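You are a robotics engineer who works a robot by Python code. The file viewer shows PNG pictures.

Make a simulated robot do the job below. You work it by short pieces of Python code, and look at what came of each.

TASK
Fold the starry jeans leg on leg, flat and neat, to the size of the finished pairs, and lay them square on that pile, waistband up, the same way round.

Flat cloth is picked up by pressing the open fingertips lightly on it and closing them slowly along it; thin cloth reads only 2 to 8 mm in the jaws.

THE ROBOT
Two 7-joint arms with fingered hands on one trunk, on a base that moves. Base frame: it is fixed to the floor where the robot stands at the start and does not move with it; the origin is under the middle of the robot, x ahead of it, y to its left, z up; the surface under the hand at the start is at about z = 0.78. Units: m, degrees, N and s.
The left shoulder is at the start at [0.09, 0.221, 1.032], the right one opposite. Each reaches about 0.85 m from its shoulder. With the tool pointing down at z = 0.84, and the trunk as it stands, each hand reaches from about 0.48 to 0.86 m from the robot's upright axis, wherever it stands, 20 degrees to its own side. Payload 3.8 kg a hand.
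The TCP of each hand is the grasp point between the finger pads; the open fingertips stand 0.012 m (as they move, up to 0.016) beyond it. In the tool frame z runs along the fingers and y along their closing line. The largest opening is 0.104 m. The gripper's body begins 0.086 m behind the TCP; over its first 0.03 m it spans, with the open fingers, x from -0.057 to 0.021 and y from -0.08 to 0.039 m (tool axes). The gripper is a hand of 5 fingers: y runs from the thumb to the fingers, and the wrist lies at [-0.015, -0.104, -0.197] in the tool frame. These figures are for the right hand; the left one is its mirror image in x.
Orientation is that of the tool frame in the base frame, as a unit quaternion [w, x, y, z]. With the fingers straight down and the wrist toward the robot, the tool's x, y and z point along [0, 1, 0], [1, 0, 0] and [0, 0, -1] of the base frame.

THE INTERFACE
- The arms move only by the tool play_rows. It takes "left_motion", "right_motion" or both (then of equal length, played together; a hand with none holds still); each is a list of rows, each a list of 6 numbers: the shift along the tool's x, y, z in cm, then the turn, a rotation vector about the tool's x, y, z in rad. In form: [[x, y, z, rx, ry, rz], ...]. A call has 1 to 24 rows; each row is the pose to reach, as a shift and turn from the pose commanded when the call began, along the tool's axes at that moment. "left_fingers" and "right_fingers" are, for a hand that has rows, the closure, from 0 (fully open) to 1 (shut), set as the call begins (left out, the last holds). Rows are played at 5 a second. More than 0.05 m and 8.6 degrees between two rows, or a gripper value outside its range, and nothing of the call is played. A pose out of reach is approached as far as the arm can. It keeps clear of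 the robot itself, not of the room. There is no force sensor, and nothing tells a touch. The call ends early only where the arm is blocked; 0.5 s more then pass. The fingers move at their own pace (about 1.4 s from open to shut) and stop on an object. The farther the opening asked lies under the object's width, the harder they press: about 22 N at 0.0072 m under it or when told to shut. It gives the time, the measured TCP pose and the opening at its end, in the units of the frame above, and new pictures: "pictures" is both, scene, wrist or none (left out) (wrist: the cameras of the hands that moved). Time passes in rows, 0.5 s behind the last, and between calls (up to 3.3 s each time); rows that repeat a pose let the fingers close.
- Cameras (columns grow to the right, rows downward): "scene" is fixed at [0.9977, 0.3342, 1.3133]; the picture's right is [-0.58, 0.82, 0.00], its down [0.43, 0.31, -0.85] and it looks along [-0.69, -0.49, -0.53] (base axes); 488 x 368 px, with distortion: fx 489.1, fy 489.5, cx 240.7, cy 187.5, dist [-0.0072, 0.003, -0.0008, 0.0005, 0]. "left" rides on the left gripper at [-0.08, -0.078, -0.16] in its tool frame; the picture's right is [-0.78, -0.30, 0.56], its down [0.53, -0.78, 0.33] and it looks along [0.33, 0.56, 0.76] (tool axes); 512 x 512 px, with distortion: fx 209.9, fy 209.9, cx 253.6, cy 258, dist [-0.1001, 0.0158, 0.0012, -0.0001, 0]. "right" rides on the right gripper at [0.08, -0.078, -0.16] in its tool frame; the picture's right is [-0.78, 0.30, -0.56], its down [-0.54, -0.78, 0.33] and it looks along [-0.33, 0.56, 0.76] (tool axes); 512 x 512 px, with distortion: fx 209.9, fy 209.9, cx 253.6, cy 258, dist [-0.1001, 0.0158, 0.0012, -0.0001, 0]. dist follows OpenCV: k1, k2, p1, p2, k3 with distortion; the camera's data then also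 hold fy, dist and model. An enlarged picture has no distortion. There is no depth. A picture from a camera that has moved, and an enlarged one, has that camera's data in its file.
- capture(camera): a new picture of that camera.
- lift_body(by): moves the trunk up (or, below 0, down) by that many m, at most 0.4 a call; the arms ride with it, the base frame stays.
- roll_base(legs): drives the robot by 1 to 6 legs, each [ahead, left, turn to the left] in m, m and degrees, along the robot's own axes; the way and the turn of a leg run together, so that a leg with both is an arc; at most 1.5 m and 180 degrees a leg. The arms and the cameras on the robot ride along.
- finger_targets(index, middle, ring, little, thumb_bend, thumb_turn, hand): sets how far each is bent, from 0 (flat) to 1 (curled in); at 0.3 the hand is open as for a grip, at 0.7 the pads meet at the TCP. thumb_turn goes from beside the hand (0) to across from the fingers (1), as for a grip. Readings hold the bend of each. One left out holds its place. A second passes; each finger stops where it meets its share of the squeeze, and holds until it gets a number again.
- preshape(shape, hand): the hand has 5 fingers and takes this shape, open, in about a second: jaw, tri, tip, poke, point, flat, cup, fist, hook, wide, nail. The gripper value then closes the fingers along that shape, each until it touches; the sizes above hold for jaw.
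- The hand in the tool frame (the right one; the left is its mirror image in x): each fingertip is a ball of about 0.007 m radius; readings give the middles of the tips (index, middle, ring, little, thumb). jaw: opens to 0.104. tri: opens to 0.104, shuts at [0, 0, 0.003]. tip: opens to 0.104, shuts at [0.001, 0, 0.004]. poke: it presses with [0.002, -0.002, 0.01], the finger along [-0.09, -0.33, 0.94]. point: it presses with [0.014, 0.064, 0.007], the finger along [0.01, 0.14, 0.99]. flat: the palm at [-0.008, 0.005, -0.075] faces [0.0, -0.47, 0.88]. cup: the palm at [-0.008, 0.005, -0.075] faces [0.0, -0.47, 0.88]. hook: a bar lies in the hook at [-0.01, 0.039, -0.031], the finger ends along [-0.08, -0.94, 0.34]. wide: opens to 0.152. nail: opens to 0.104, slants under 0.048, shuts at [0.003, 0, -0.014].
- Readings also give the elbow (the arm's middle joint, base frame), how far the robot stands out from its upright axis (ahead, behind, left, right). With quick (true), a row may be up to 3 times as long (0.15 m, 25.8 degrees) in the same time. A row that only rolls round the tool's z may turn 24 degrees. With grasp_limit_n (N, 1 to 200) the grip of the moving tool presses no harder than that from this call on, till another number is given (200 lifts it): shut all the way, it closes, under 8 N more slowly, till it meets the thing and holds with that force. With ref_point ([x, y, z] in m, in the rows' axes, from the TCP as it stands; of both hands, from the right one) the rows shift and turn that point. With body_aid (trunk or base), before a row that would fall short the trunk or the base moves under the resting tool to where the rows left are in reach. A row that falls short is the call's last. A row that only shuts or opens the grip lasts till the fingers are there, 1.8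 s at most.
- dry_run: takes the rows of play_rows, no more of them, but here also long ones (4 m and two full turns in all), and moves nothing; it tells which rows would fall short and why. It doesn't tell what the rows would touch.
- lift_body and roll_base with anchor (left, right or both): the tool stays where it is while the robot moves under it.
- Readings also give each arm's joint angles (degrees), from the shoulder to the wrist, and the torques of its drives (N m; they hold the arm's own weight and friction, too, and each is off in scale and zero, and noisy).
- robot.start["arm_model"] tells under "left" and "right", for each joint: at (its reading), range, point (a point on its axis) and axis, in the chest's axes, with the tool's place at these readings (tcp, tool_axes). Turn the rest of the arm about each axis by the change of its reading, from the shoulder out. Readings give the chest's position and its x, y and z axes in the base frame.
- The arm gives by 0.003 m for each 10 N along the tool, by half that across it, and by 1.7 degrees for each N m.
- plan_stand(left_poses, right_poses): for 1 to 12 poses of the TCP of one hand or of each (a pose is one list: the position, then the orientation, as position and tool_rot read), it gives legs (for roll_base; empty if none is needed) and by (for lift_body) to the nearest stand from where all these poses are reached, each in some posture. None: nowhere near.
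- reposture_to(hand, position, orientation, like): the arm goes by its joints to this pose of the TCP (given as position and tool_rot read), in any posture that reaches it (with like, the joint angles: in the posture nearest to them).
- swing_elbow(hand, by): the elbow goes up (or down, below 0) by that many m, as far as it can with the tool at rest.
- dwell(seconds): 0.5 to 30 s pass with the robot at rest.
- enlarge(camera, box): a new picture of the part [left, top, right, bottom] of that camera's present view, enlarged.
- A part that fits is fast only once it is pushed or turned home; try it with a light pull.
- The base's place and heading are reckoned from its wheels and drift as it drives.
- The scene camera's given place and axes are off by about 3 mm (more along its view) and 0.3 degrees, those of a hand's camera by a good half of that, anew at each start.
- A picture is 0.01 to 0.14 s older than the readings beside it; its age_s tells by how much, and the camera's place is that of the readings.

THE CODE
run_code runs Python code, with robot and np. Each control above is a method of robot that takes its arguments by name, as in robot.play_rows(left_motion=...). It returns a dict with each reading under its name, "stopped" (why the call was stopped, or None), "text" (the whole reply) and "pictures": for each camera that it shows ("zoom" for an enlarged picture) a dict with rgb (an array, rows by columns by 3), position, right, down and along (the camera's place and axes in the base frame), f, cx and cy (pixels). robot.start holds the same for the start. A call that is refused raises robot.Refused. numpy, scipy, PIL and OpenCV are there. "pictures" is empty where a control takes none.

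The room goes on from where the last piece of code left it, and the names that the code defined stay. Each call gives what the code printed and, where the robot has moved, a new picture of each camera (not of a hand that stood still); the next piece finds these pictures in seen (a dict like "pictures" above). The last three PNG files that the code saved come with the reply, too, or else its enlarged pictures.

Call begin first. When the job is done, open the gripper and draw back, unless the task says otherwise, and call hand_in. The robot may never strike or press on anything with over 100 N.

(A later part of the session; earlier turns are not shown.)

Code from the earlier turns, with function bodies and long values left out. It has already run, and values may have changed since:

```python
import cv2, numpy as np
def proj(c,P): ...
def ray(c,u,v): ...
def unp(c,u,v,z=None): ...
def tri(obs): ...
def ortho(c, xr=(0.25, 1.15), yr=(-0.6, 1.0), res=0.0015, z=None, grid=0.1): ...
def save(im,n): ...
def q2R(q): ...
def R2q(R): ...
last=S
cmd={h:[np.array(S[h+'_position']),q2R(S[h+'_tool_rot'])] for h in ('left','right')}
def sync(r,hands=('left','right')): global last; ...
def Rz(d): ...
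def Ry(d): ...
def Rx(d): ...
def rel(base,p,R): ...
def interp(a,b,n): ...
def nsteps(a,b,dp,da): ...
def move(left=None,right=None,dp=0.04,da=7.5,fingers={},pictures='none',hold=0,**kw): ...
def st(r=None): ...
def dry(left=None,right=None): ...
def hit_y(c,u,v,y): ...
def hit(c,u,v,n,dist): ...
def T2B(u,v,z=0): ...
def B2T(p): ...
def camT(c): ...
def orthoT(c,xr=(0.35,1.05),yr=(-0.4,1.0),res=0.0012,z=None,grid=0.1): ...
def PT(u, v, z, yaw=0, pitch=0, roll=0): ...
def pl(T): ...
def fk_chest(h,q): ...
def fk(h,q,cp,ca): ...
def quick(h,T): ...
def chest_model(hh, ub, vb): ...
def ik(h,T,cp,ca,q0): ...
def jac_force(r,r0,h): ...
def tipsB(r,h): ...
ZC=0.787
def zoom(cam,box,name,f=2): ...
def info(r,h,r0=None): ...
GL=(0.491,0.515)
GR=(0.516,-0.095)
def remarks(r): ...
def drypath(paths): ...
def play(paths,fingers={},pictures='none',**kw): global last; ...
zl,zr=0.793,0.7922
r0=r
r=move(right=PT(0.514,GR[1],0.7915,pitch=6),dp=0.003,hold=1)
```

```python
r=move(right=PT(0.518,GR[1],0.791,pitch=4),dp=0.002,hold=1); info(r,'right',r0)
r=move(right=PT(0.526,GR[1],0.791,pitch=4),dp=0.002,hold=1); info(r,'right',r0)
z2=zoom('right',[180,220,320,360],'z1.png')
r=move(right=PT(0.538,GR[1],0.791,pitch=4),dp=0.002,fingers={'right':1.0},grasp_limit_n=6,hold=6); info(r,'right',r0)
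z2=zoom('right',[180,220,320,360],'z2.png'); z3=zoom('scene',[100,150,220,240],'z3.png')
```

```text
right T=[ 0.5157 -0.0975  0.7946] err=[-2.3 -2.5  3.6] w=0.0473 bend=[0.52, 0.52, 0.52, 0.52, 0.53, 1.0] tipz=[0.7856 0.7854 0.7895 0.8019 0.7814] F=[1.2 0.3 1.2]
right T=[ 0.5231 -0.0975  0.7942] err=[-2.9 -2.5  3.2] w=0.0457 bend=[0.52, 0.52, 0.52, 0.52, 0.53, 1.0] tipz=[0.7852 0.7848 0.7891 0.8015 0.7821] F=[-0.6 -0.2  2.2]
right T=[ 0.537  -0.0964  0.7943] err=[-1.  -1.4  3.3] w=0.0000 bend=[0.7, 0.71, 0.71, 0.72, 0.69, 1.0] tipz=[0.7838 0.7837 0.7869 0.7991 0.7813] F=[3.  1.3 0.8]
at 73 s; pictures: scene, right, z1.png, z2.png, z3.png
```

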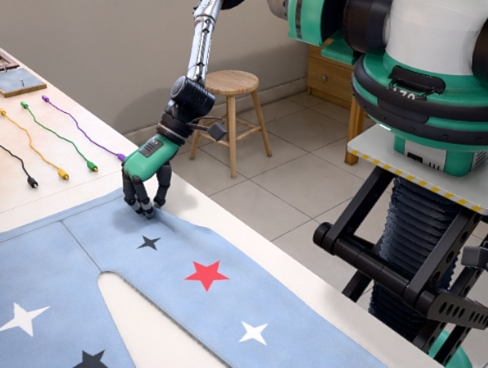

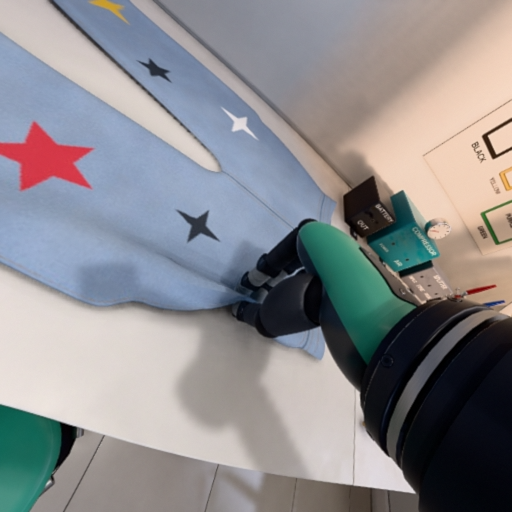

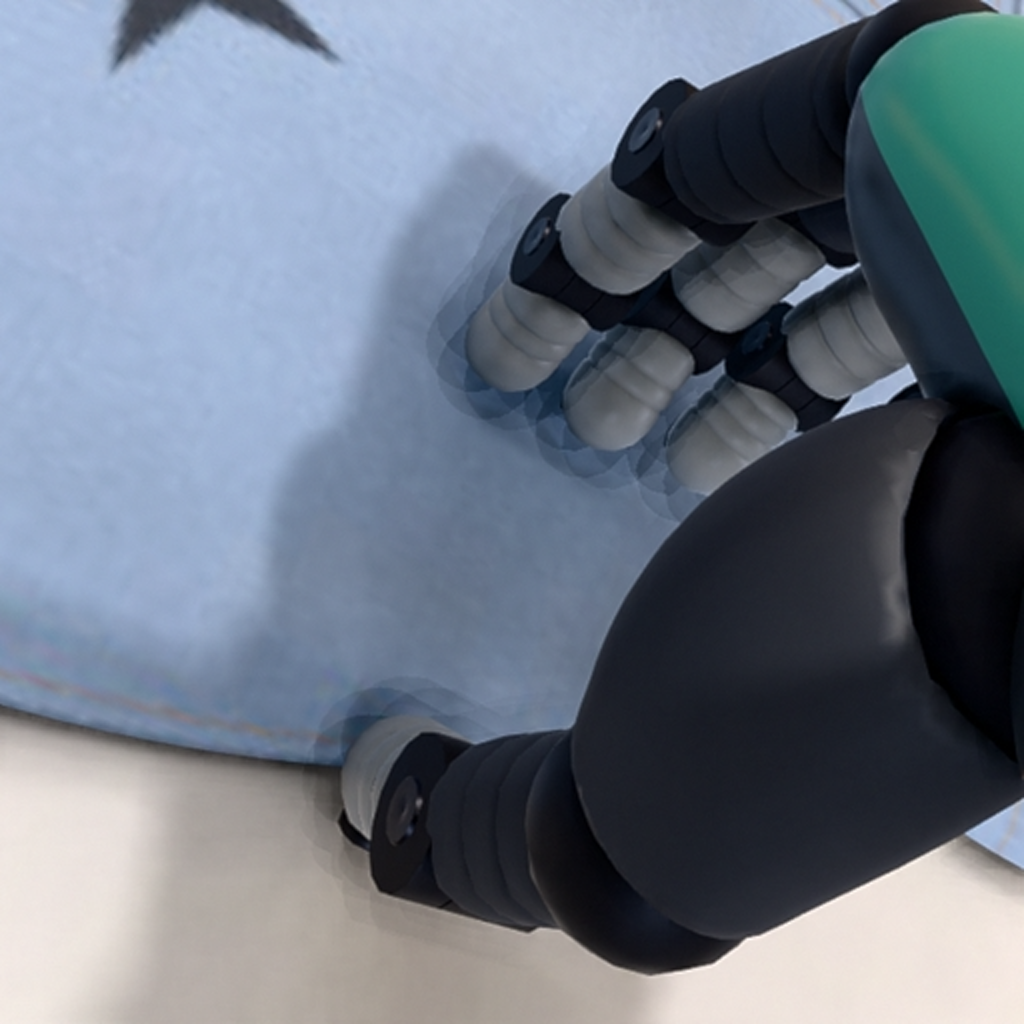

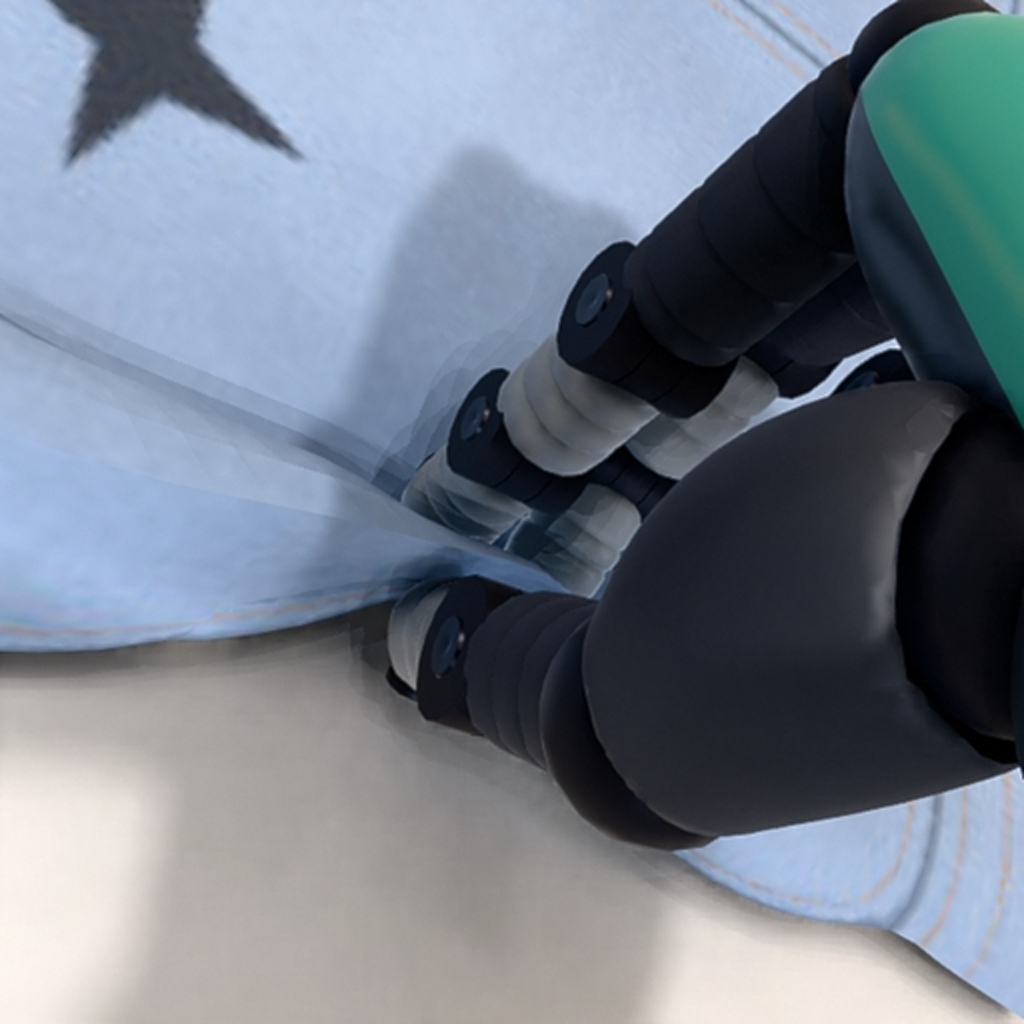

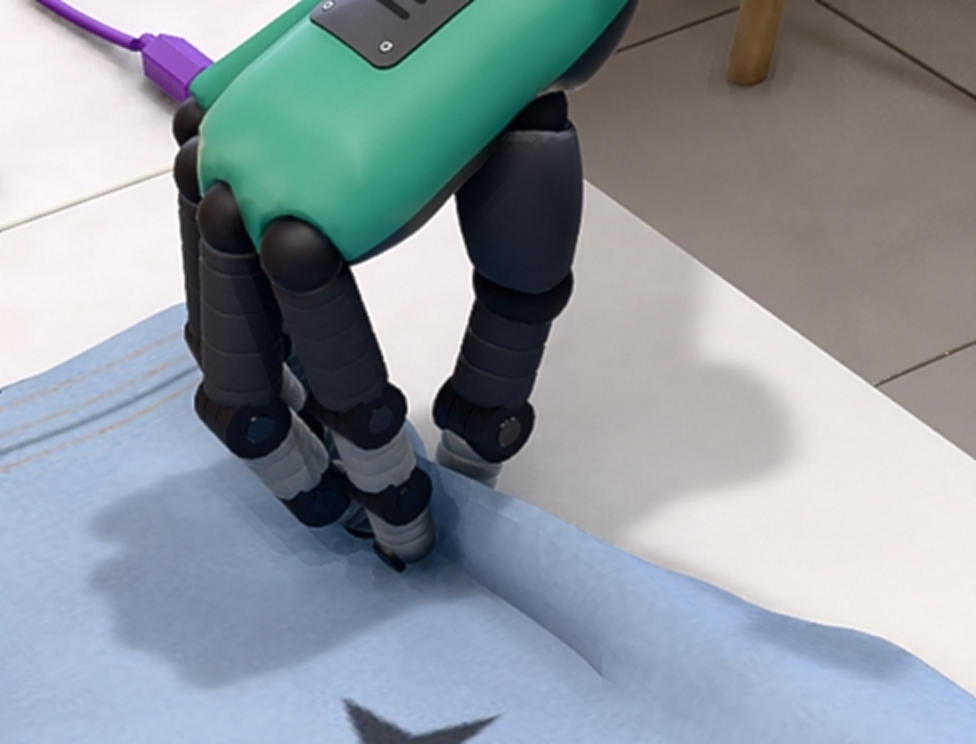

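```python
r=move(right=cmd['right'],fingers={'right':1.0},grasp_limit_n=20,hold=2); info(r,'right')
UC=0.681
def arc(th,kz=0.92):
    t=np.radians(th); p=3-3*min(th,90)/90
    return {'left':PT(UC-0.172*np.cos(t) if th<=90 else UC-0.184*np.cos(t),0.515,0.795+kz*0.178*np.sin(t),pitch=p),
            'right':PT(UC-0.143*np.cos(t) if th<=90 else UC-0.138*np.cos(t),-0.095,0.793+kz*0.141*np.sin(t),pitch=p)}
def arcpath(ths):
    A=[arc(t) for t in ths]; return {h:[list(a[h]) for a in A] for h in ('left','right')}
drypath(arcpath(np.arange(5,181,7.5)))
```

```text
right T=[ 0.5367 -0.096   0.7943] err=[-1.3 -1.   3.3] w=0.0000 bend=[0.7, 0.71, 0.72, 0.72, 0.68, 1.0] tipz=[0.7838 0.7832 0.7863 0.7989 0.7832]
['every row is in reach']
at 74 s; pictures: scene
```

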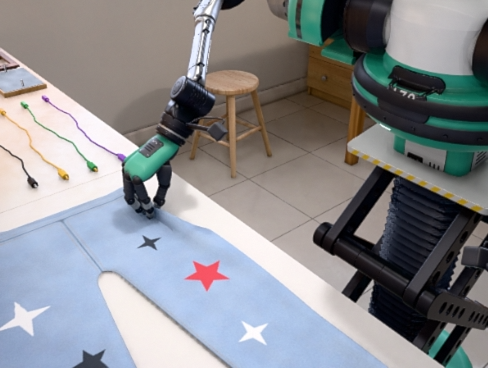

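```python
r=play(arcpath(list(np.arange(2.5,50.1,2.5))+[50,50]),pictures='wrist')
for h in ('left','right'): info(r,h)
z3=zoom('scene',[0,100,360,368],'z3.png')
```

```text
left T=[0.5694 0.5115 0.9211] err=[-1.  -3.5  0.7] w=0.0002 bend=[0.69, 0.71, 0.71, 0.71, 0.72, 1.0] tipz=[0.9105 0.911  0.9128 0.9263 0.9133]
right T=[ 0.5877 -0.0973  0.8955] err=[-1.4 -2.3  3.1] w=0.0000 bend=[0.7, 0.71, 0.72, 0.72, 0.68, 1.0] tipz=[0.8849 0.8844 0.8876 0.9003 0.885 ]
at 78 s; pictures: scene, right, left, z3.png
```

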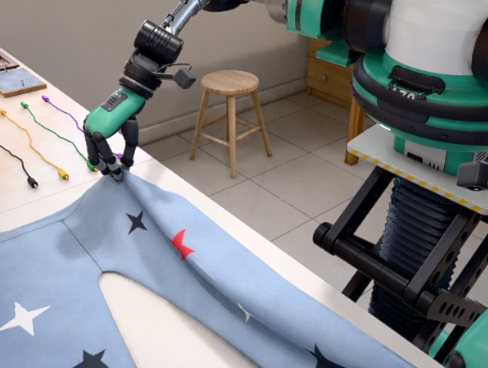

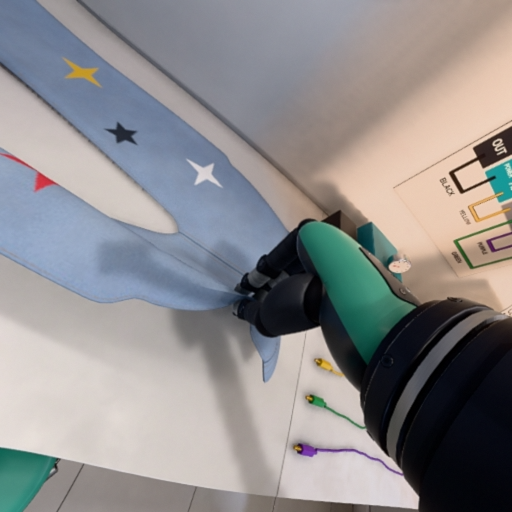

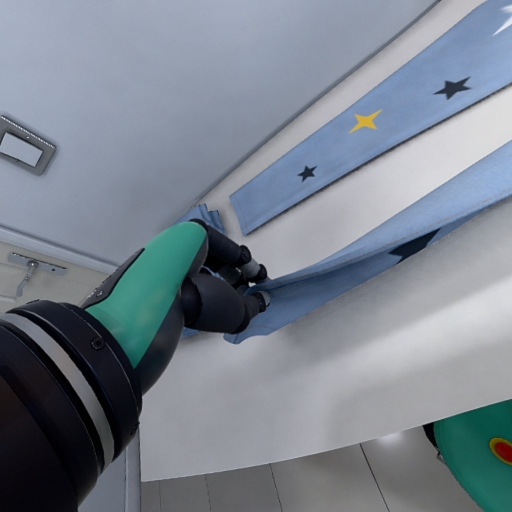

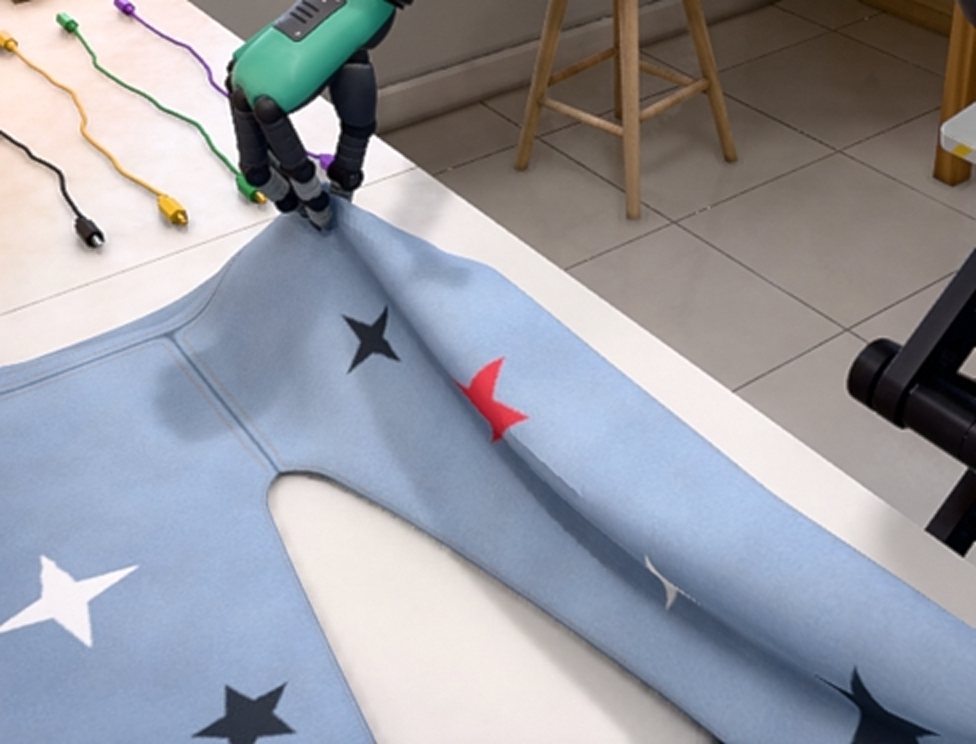

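```python
r=play(arcpath(list(np.arange(47.5,1,-2.5))+[1,1]))
r=move(right=PT(0.530,-0.095,0.797,pitch=3),dp=0.004)
r=move(right=PT(0.515,-0.095,0.803,pitch=3),dp=0.003,fingers={'right':0.55},hold=3)
r=move(right=PT(0.515,-0.07,0.83,pitch=3),dp=0.012)
r=move(right=PT(0.50,0.0,0.83,pitch=3),dp=0.02,hold=2,pictures='wrist'); st()
save(orthoT(r['pictures']['right'],xr=(0.40,0.75),yr=(-0.15,0.25),res=0.0004,z=ZC,grid=0.05),'o2.png')
save(orthoT(robot.capture(camera='scene')['pictures']['scene'],xr=(0.40,0.85),yr=(-0.3,0.4),res=0.0007,z=ZC,grid=0.05),'o1.png')
```

```text
REMARK ['right hand out of reach, approached as far as the arm can: row 1 (row 1: joint 4 at its end (1 is at the shoulder); short by 0.01 m and 0.0 degrees)']
STOPPED None
Traceback (most recent call last):
  File "code29", line 6, in <module>
    r=move(right=PT(0.50,0.0,0.83,pitch=3),dp=0.02,hold=2,pictures='wrist'); st()
  File "code4", line 43, in move
    return play({h:interp(cmd[h],T[h],n)+[T[h]]*hold for h in T},fingers,pictures,**kw)
  File "code24", line 15, in play
    print('STOPPED',r['stopped']); sync(r,paths.keys()); raise RuntimeError('stopped')
                                                         ^^^^^^^^^^^^^^^^^^^^^^^^^^^^^
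RuntimeError: stopped
at 88 s; pictures: scene, right, left
```

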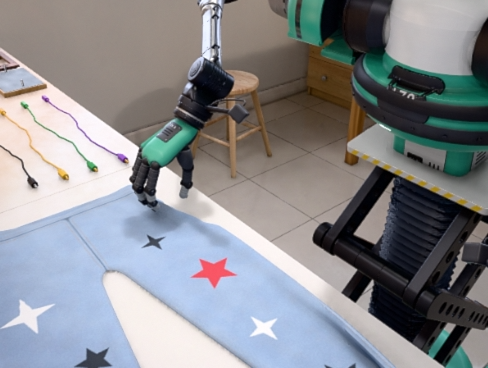

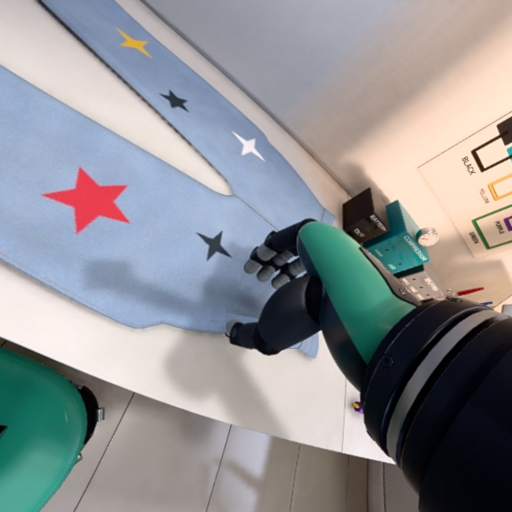

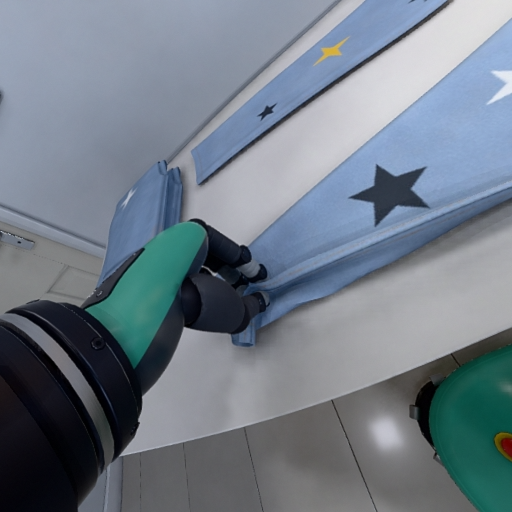

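```python
cl=list(cmd['left'])
r=robot.lift_body(by=0.06,anchor='left'); print(remarks(r)); sync(r); st()
print(B2T(cl[0]),B2T(cmd['left'][0]),B2T(cmd['right'][0]))
```

```text
[]
left [0.6258 0.3613 0.7974] err mm [0. 0. 0.] deg [0. 0. 0.] w 0.0002 q [37.5, 87.9, -72.7, 129.4, 14.0, -42.2, 79.0] elb [0.3767, 0.6493, 1.162]
right [ 0.4788 -0.1965  0.89  ] err mm [0. 0. 0.] deg [0. 0. 0.] w 0.0461 q [27.4, 93.2, -47.2, 140.3, 31.8, -51.6, 71.2] elb [0.0988, -0.3382, 1.1936]
base [0.1782, 0.1741, -15.1] chest [0.1763, 0.1738, 1.1934] [-0.267, 0.189] t 90.1
[0.5090262  0.515      0.79785801] [0.50873073 0.51318259 0.7974    ] [ 0.5136258  -0.06364136  0.89      ]
at 90 s; pictures: scene, right
```

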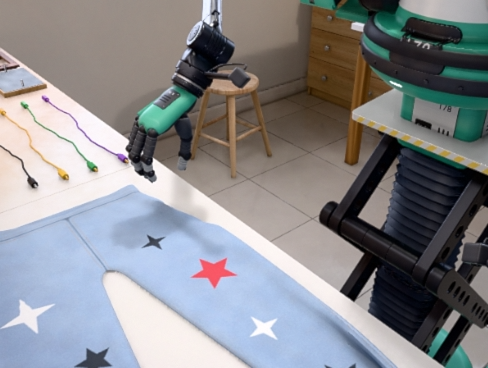

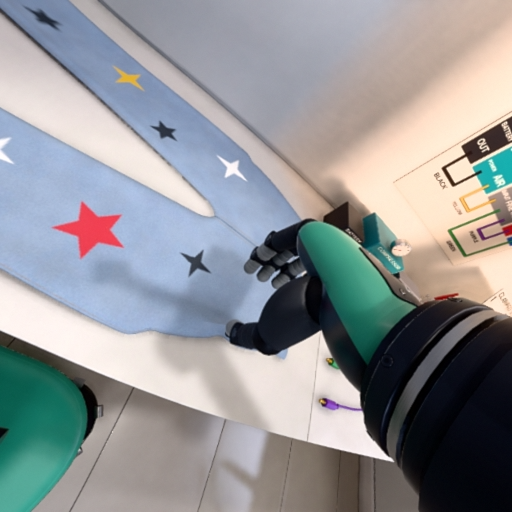

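```python
save(orthoT(seen['right'],xr=(0.40,0.95),yr=(-0.25,0.45),res=0.0007,z=ZC,grid=0.05),'o2.png')
save(orthoT(seen['scene'],xr=(0.40,0.95),yr=(-0.25,0.45),res=0.0007,z=ZC,grid=0.05),'o1.png')
for u,v,z in [(0.475,0.015,0.79),(0.475,0.015,0.81),(0.49,0.015,0.84),(0.52,0.015,0.88)]: print(quick('right',PT(u,v,z,pitch=3)))
```

```text
every row is in reach
every row is in reach
every row is in reach
every row is in reach
at 90 s; pictures: scene, o2.png, o1.png
```

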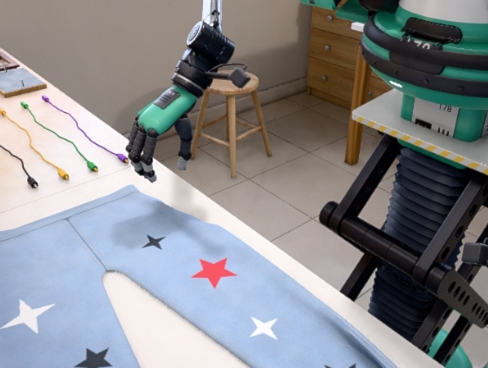

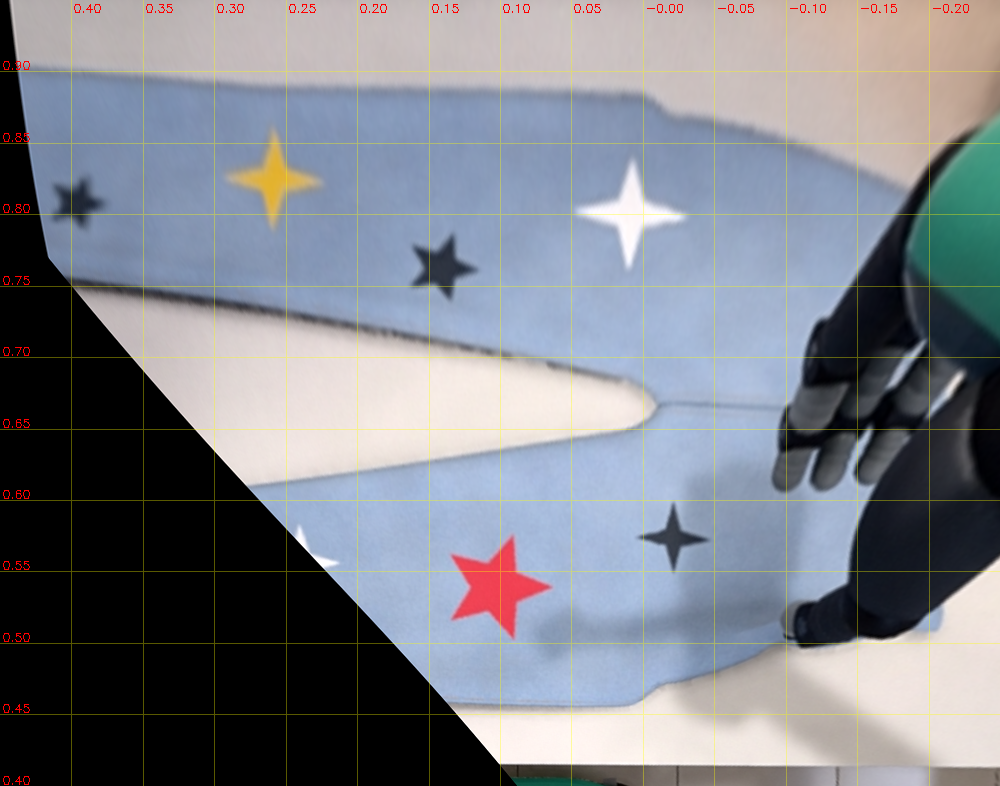

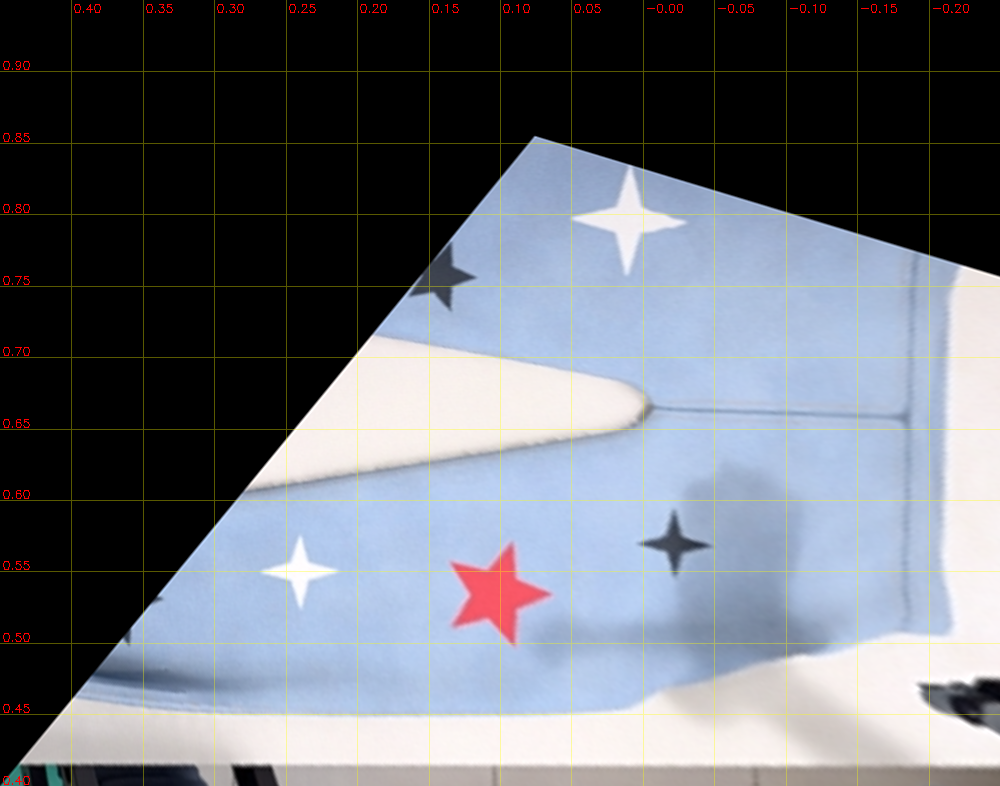

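```python
GR=(0.473,0.028)
move(right=PT(0.52,GR[1],0.86,pitch=3),dp=0.025,fingers={'right':0.66})
r=move(right=PT(*GR,0.812,pitch=3.5),dp=0.015,hold=2); info(r,'right'); sync(r,['right'])
r=move(right=PT(*GR,0.802,pitch=3.5),dp=0.005,hold=1); info(r,'right'); r0=r
r=move(right=PT(*GR,0.7925,pitch=3.5),dp=0.003,hold=1); info(r,'right',r0)
z2=zoom('right',[180,220,320,360],'z2.png'); z3=zoom('scene',[160,180,280,270],'z3.png')
```

```text
right T=[0.472  0.0278 0.8137] err=[-1.  -0.2  1.7] w=0.0344 bend=[0.57, 0.56, 0.56, 0.56, 0.57, 1.0] tipz=[0.8043 0.8038 0.8087 0.8206 0.8029]
right T=[0.4738 0.0286 0.8006] err=[ 0.8  0.6 -1.4] w=0.0344 bend=[0.57, 0.56, 0.56, 0.56, 0.57, 1.0] tipz=[0.7913 0.7908 0.7956 0.8074 0.7897]
right T=[0.4736 0.0291 0.7938] err=[0.6 1.1 1.3] w=0.0357 bend=[0.56, 0.56, 0.56, 0.56, 0.56, 1.0] tipz=[0.7846 0.7839 0.7887 0.8005 0.7829] F=[-0.1 -0.9  4.2]
at 95 s; pictures: scene, right, z2.png, z3.png
```

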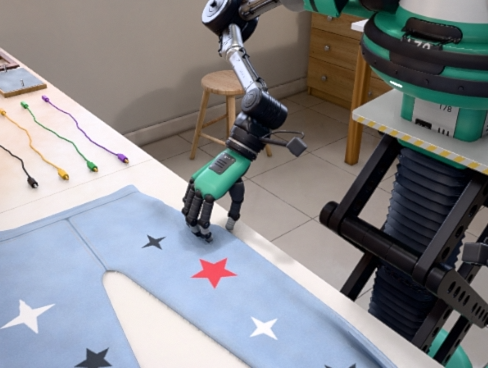

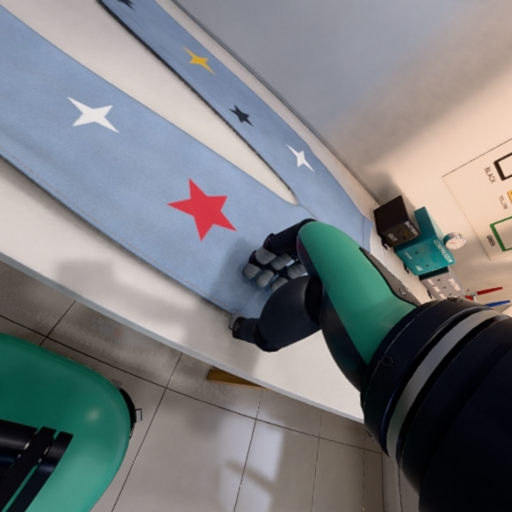

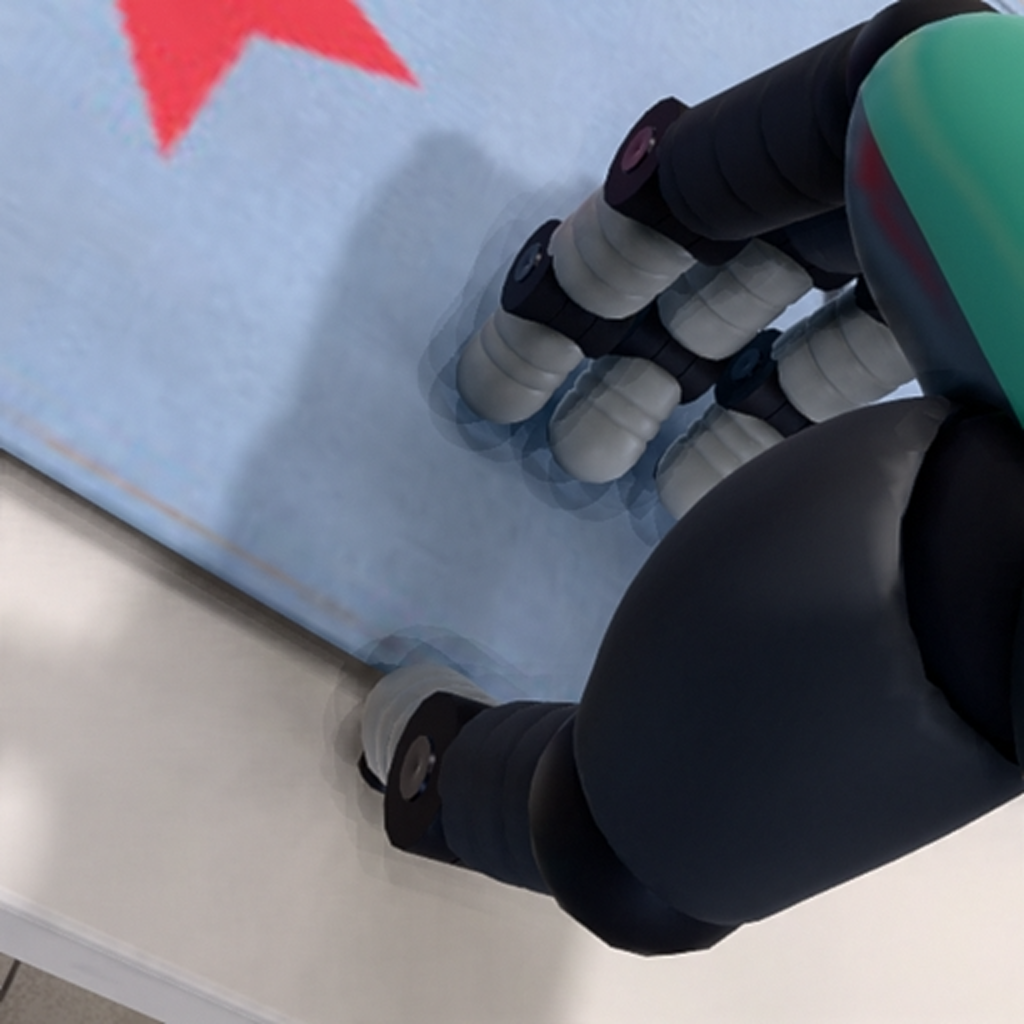

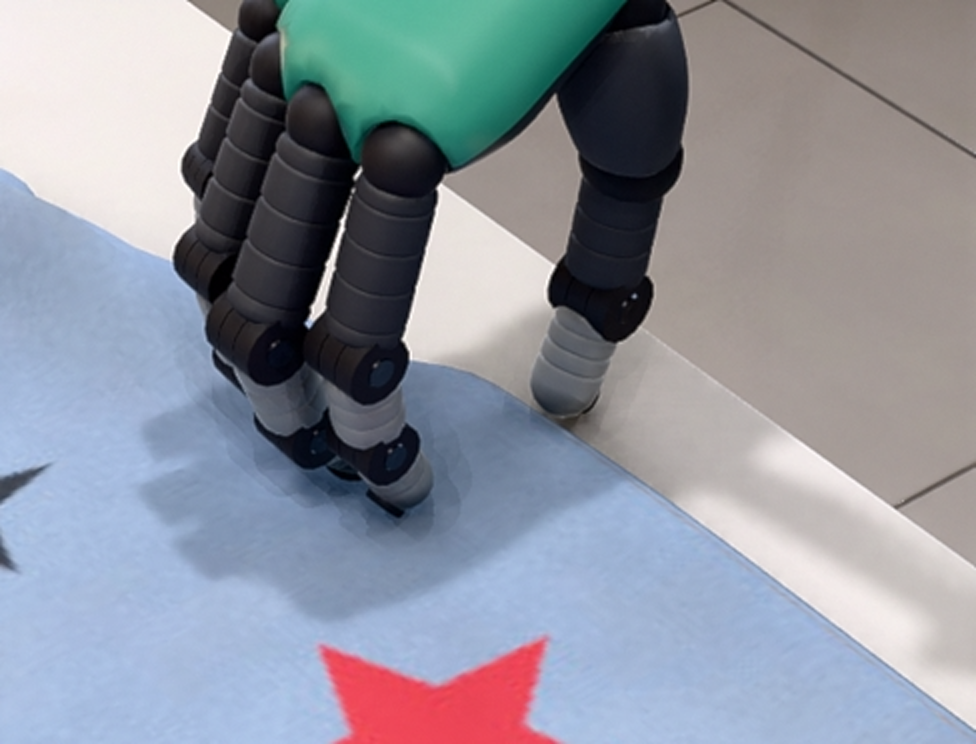

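```python
r=move(right=PT(*GR,0.7912,pitch=3.5),hold=1); info(r,'right',r0)
r=move(right=PT(GR[0]+0.016,GR[1],0.7912,pitch=3.5),dp=0.003,fingers={'right':1.0},grasp_limit_n=6,hold=6); info(r,'right',r0)
z2=zoom('right',[180,220,320,360],'z2.png'); z3=zoom('scene',[160,180,280,270],'z3.png')
```

```text
right T=[0.4739 0.0293 0.7941] err=[0.9 1.3 2.9] w=0.0343 bend=[0.56, 0.56, 0.56, 0.56, 0.57, 1.0] tipz=[0.7848 0.7842 0.789  0.8008 0.7832] F=[-0.8 -1.5  7.4]
right T=[0.4899 0.0293 0.7945] err=[0.9 1.3 3.3] w=0.0000 bend=[0.7, 0.71, 0.72, 0.72, 0.7, 1.0] tipz=[0.785  0.7836 0.788  0.7998 0.7827] F=[0.2 0.3 6.3]
at 99 s; pictures: scene, right, z2.png, z3.png
```

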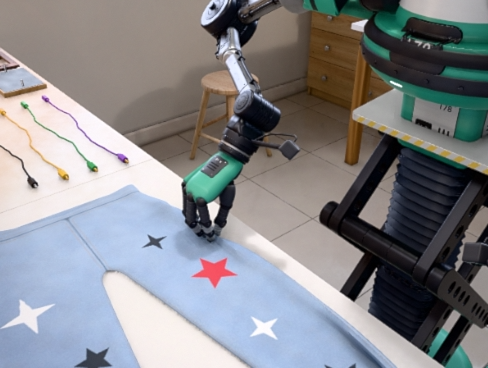

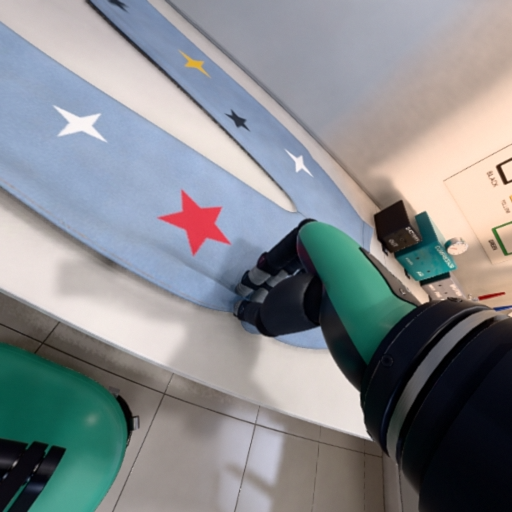

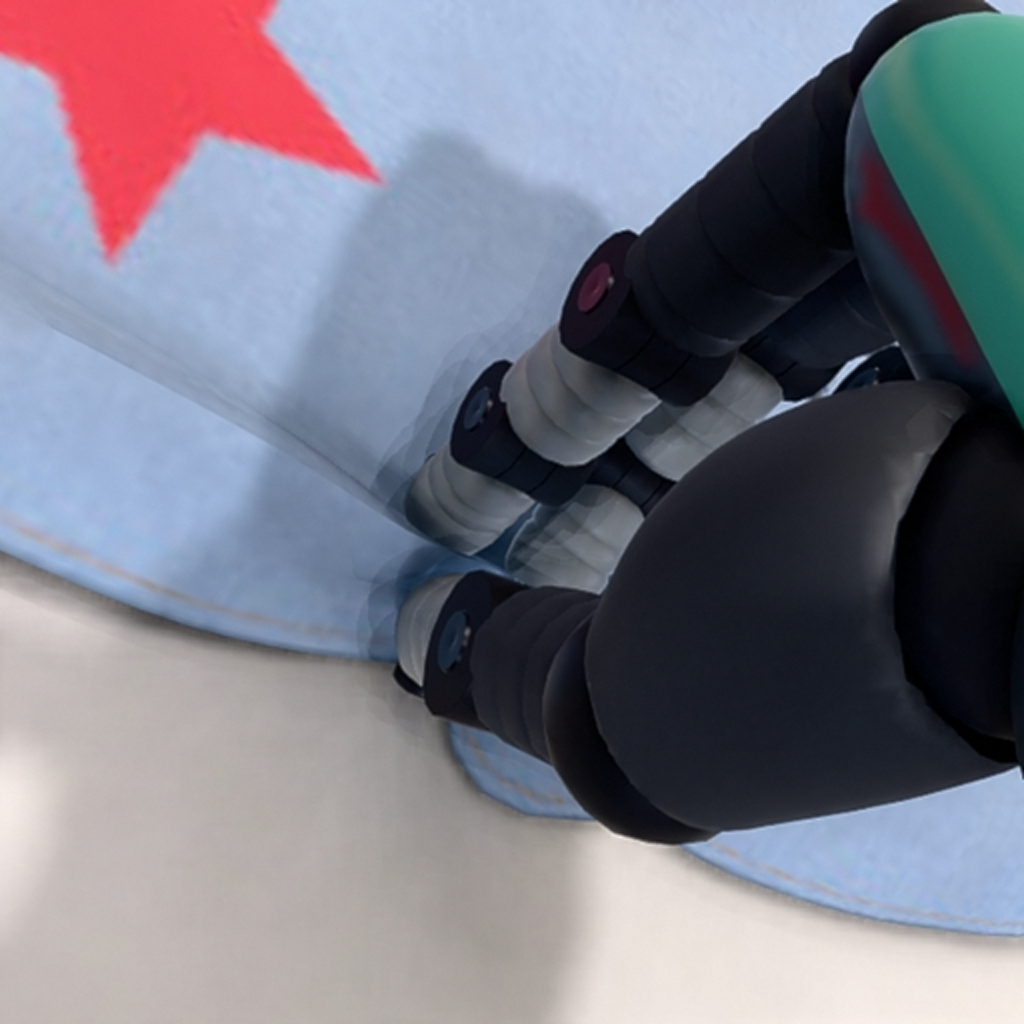

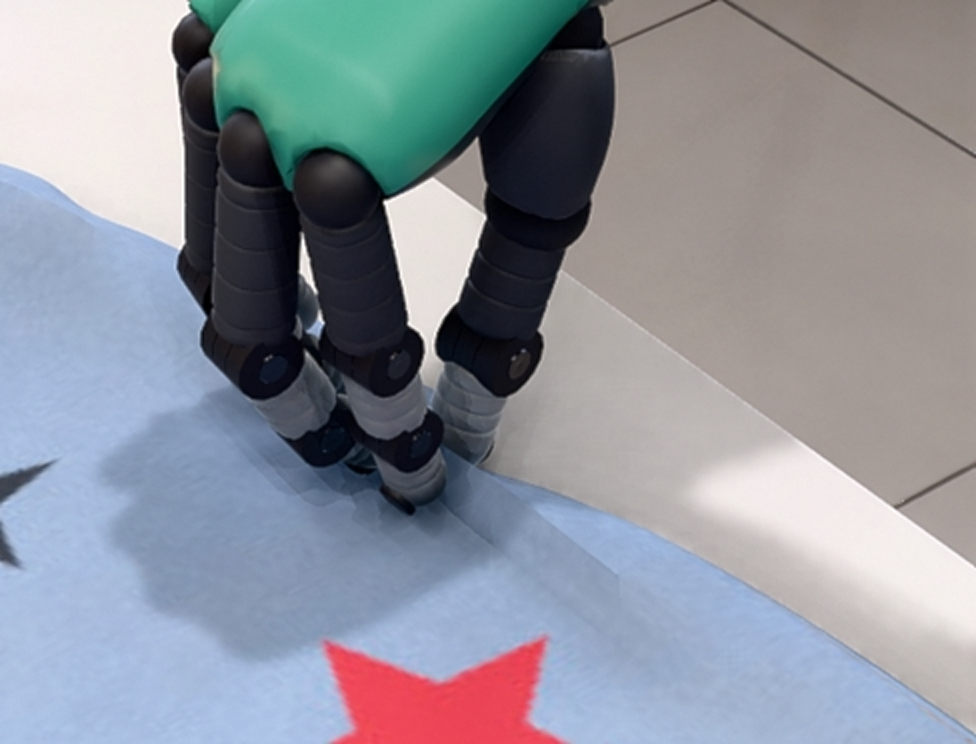

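```python
r=move(right=cmd['right'],fingers={'right':1.0},grasp_limit_n=20,hold=2); info(r,'right')
def arc(th,kz=0.9):
    t=np.radians(th); p=3-3*min(th,90)/90
    return {'left':PT(0.685-0.176*np.cos(t) if th<=90 else 0.685-0.184*np.cos(t),0.515,0.796+kz*0.178*np.sin(t),pitch=p),
            'right':PT(0.669-0.179*np.cos(t) if th<=90 else 0.669-0.176*np.cos(t),0.028-0.006*min(1,th/60),0.793+kz*0.178*np.sin(t),pitch=p)}
drypath(arcpath(np.arange(5,91,5)))
r=play(arcpath(list(np.arange(2.5,60.1,2.5))+[60,60]),pictures='wrist')
for h in ('left','right'): info(r,h)
z3=zoom('scene',[0,60,400,368],'z3.png')
```

```text
right T=[0.4906 0.031  0.7948] err=[1.6 3.  3.6] w=0.0000 bend=[0.7, 0.71, 0.72, 0.72, 0.69, 1.0] tipz=[0.7839 0.7832 0.7883 0.8    0.7827]
['every row is in reach']
left T=[0.5974 0.5127 0.9349] err=[ 0.4 -2.3  0.2] w=0.0002 bend=[0.69, 0.71, 0.71, 0.71, 0.72, 1.0] tipz=[0.9243 0.9248 0.9267 0.9403 0.9271]
right T=[0.5796 0.0229 0.9318] err=[0.1 0.9 0.1] w=0.0000 bend=[0.69, 0.71, 0.72, 0.72, 0.7, 1.0] tipz=[0.9207 0.9201 0.9253 0.9371 0.9201]
at 105 s; pictures: scene, right, left, z3.png
```

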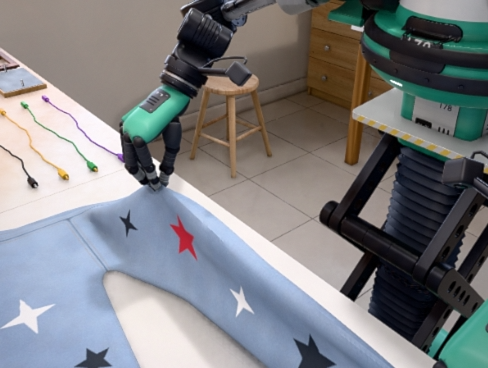

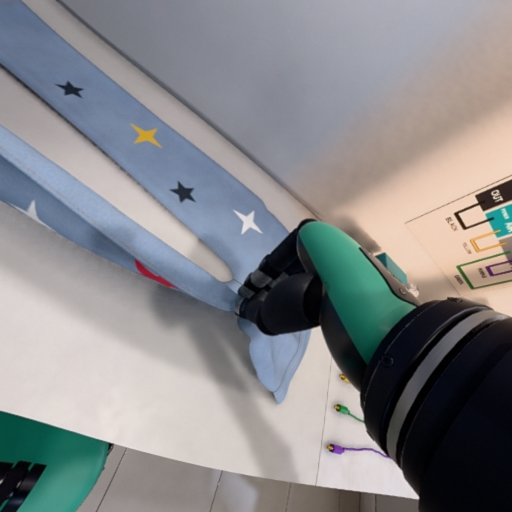

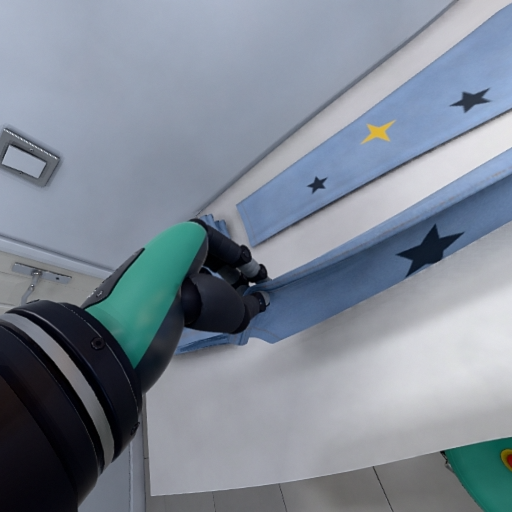

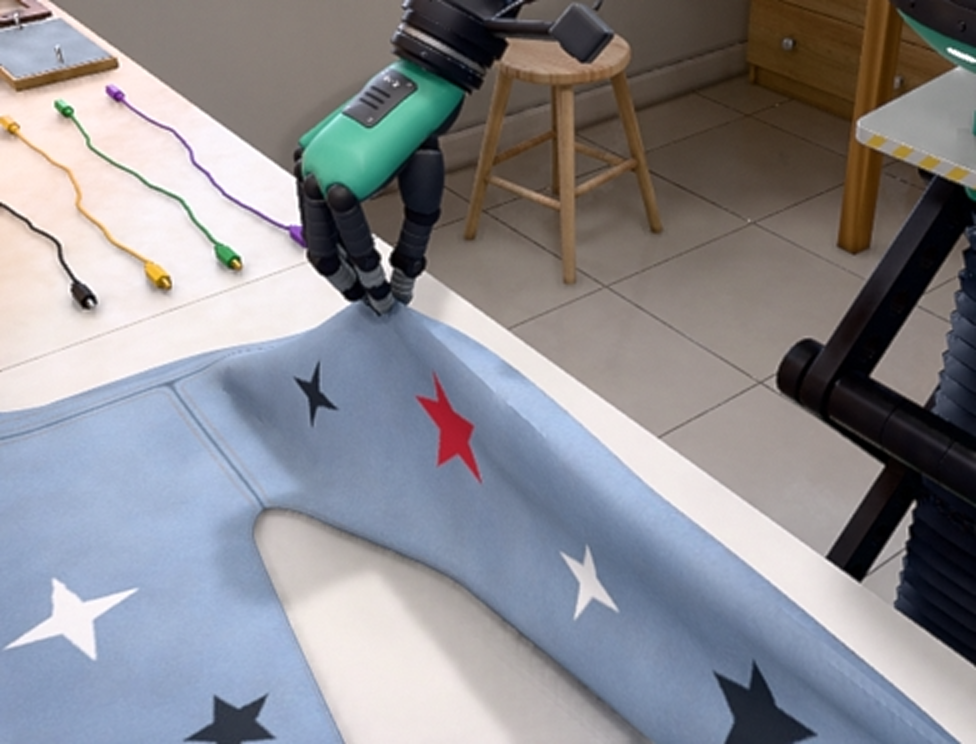

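```python
r=play(arcpath(list(np.arange(62.5,90.1,2.5))+[90]))
r=robot.lift_body(by=-0.12,anchor='both'); print(remarks(r)); sync(r); st()
drypath(arcpath(np.arange(95,181,5)))
r=move(**arc(92),hold=1,pictures='wrist')
z3=zoom('scene',[0,60,400,368],'z3.png')
```

```text
[]
left [0.7969 0.3172 0.9572] err mm [0. 0. 0.] deg [0. 0. 0.] w 0.0002 q [78.8, 68.5, -44.3, 111.8, 66.6, -84.0, 35.6] elb [0.5042, 0.5878, 1.0216]
right [ 0.6524 -0.1526  0.9535] err mm [0. 0. 0.] deg [0. 0. 0.] w 0.0 q [71.8, 46.5, -35.8, 118.4, 50.7, -101.4, 45.5] elb [0.3317, -0.3058, 0.9638]
base [0.1781, 0.1741, -15.1] chest [0.2187, 0.1614, 1.0679] [-0.147, 0.309] t 110.7
['every row is in reach']
at 112 s; pictures: scene, right, left, z3.png
```

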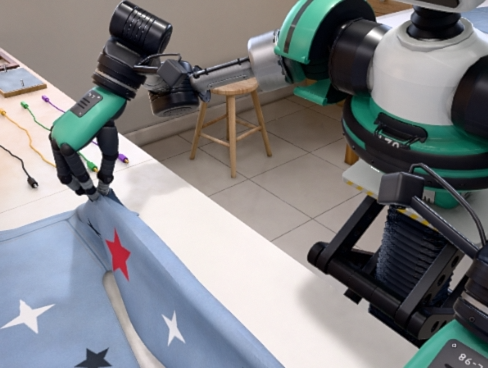

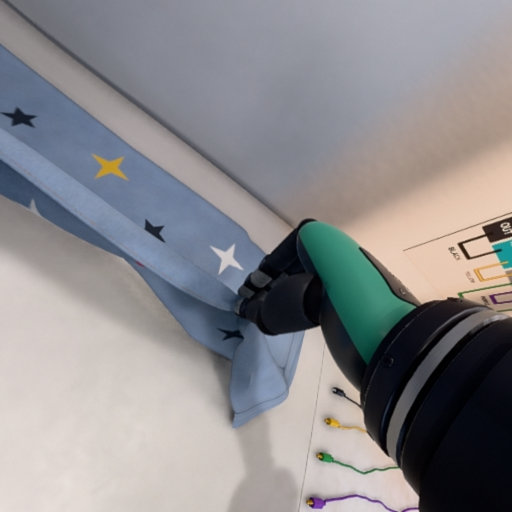

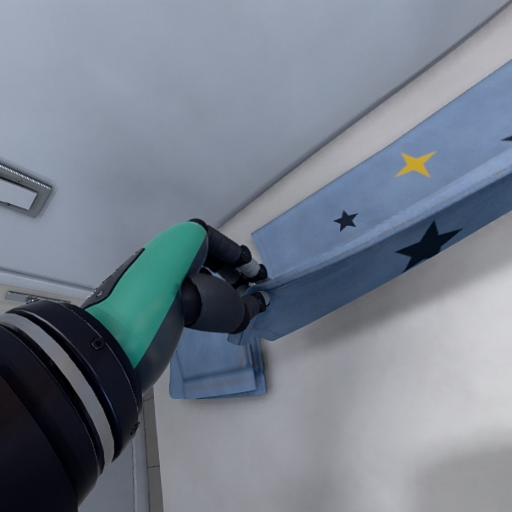

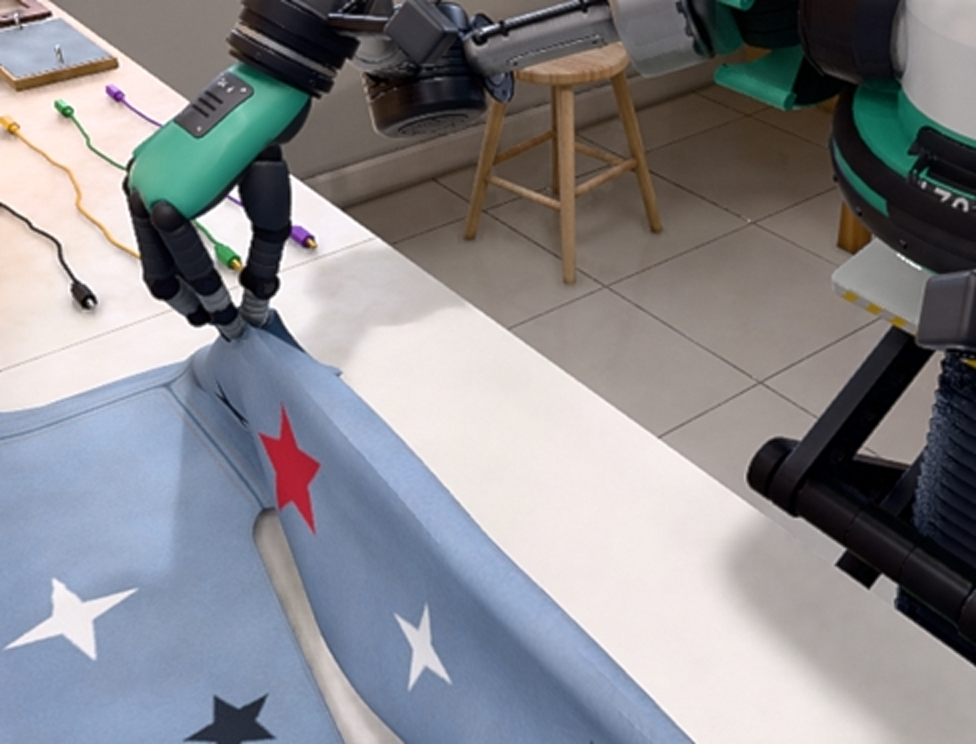

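```python
def arc2(th):
    t=np.radians(th); p=-18*min(1,(th-92)/50)
    R_=PT(0.669-0.176*np.cos(t),0.022,0.798+0.155*np.sin(t),pitch=p)
    if th<=120:
        s=(th-92)/28; L=PT(0.691+s*(0.785-0.691),0.515,0.956+s*(0.903-0.956),pitch=p)
    else:
        f=np.radians(99+(th-120)/60*81); L=PT(0.768-0.106*np.cos(f),0.515,0.799+0.105*np.sin(f),pitch=p)
    return {'left':L,'right':R_}
def path(fn,ths):
    A=[fn(t) for t in ths]; return {h:[list(a[h]) for a in A] for h in A[0]}
drypath(path(arc2,np.arange(96,181,4)))
r=play(path(arc2,list(np.arange(94,140.1,2))+[140]),pictures='wrist')
for h in ('left','right'): info(r,h)
z3=zoom('scene',[0,60,400,368],'z3.png')
```

```text
['left hand would fall short: row 18, 19, 20, 21, 22 (row 18: the arm is stretched; short by 0.009 m and 0.0 degrees; the last pose is in reach with the trunk moved by -0.05 m; with body_aid the robot looks for a place from which the rows are in reach)']
left T=[0.8306 0.5125 0.8832] err=[ 0.3 -2.5 -0.7] w=0.0001 bend=[0.68, 0.71, 0.71, 0.71, 0.73, 1.0] tipz=[0.8688 0.8724 0.8744 0.8864 0.8763]
right T=[0.8025 0.0229 0.8967] err=[-1.3  0.9 -0.9] w=0.0000 bend=[0.69, 0.71, 0.72, 0.72, 0.7, 1.0] tipz=[0.8846 0.8853 0.8901 0.9009 0.8893]
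at 118 s; pictures: scene, right, left, z3.png
```

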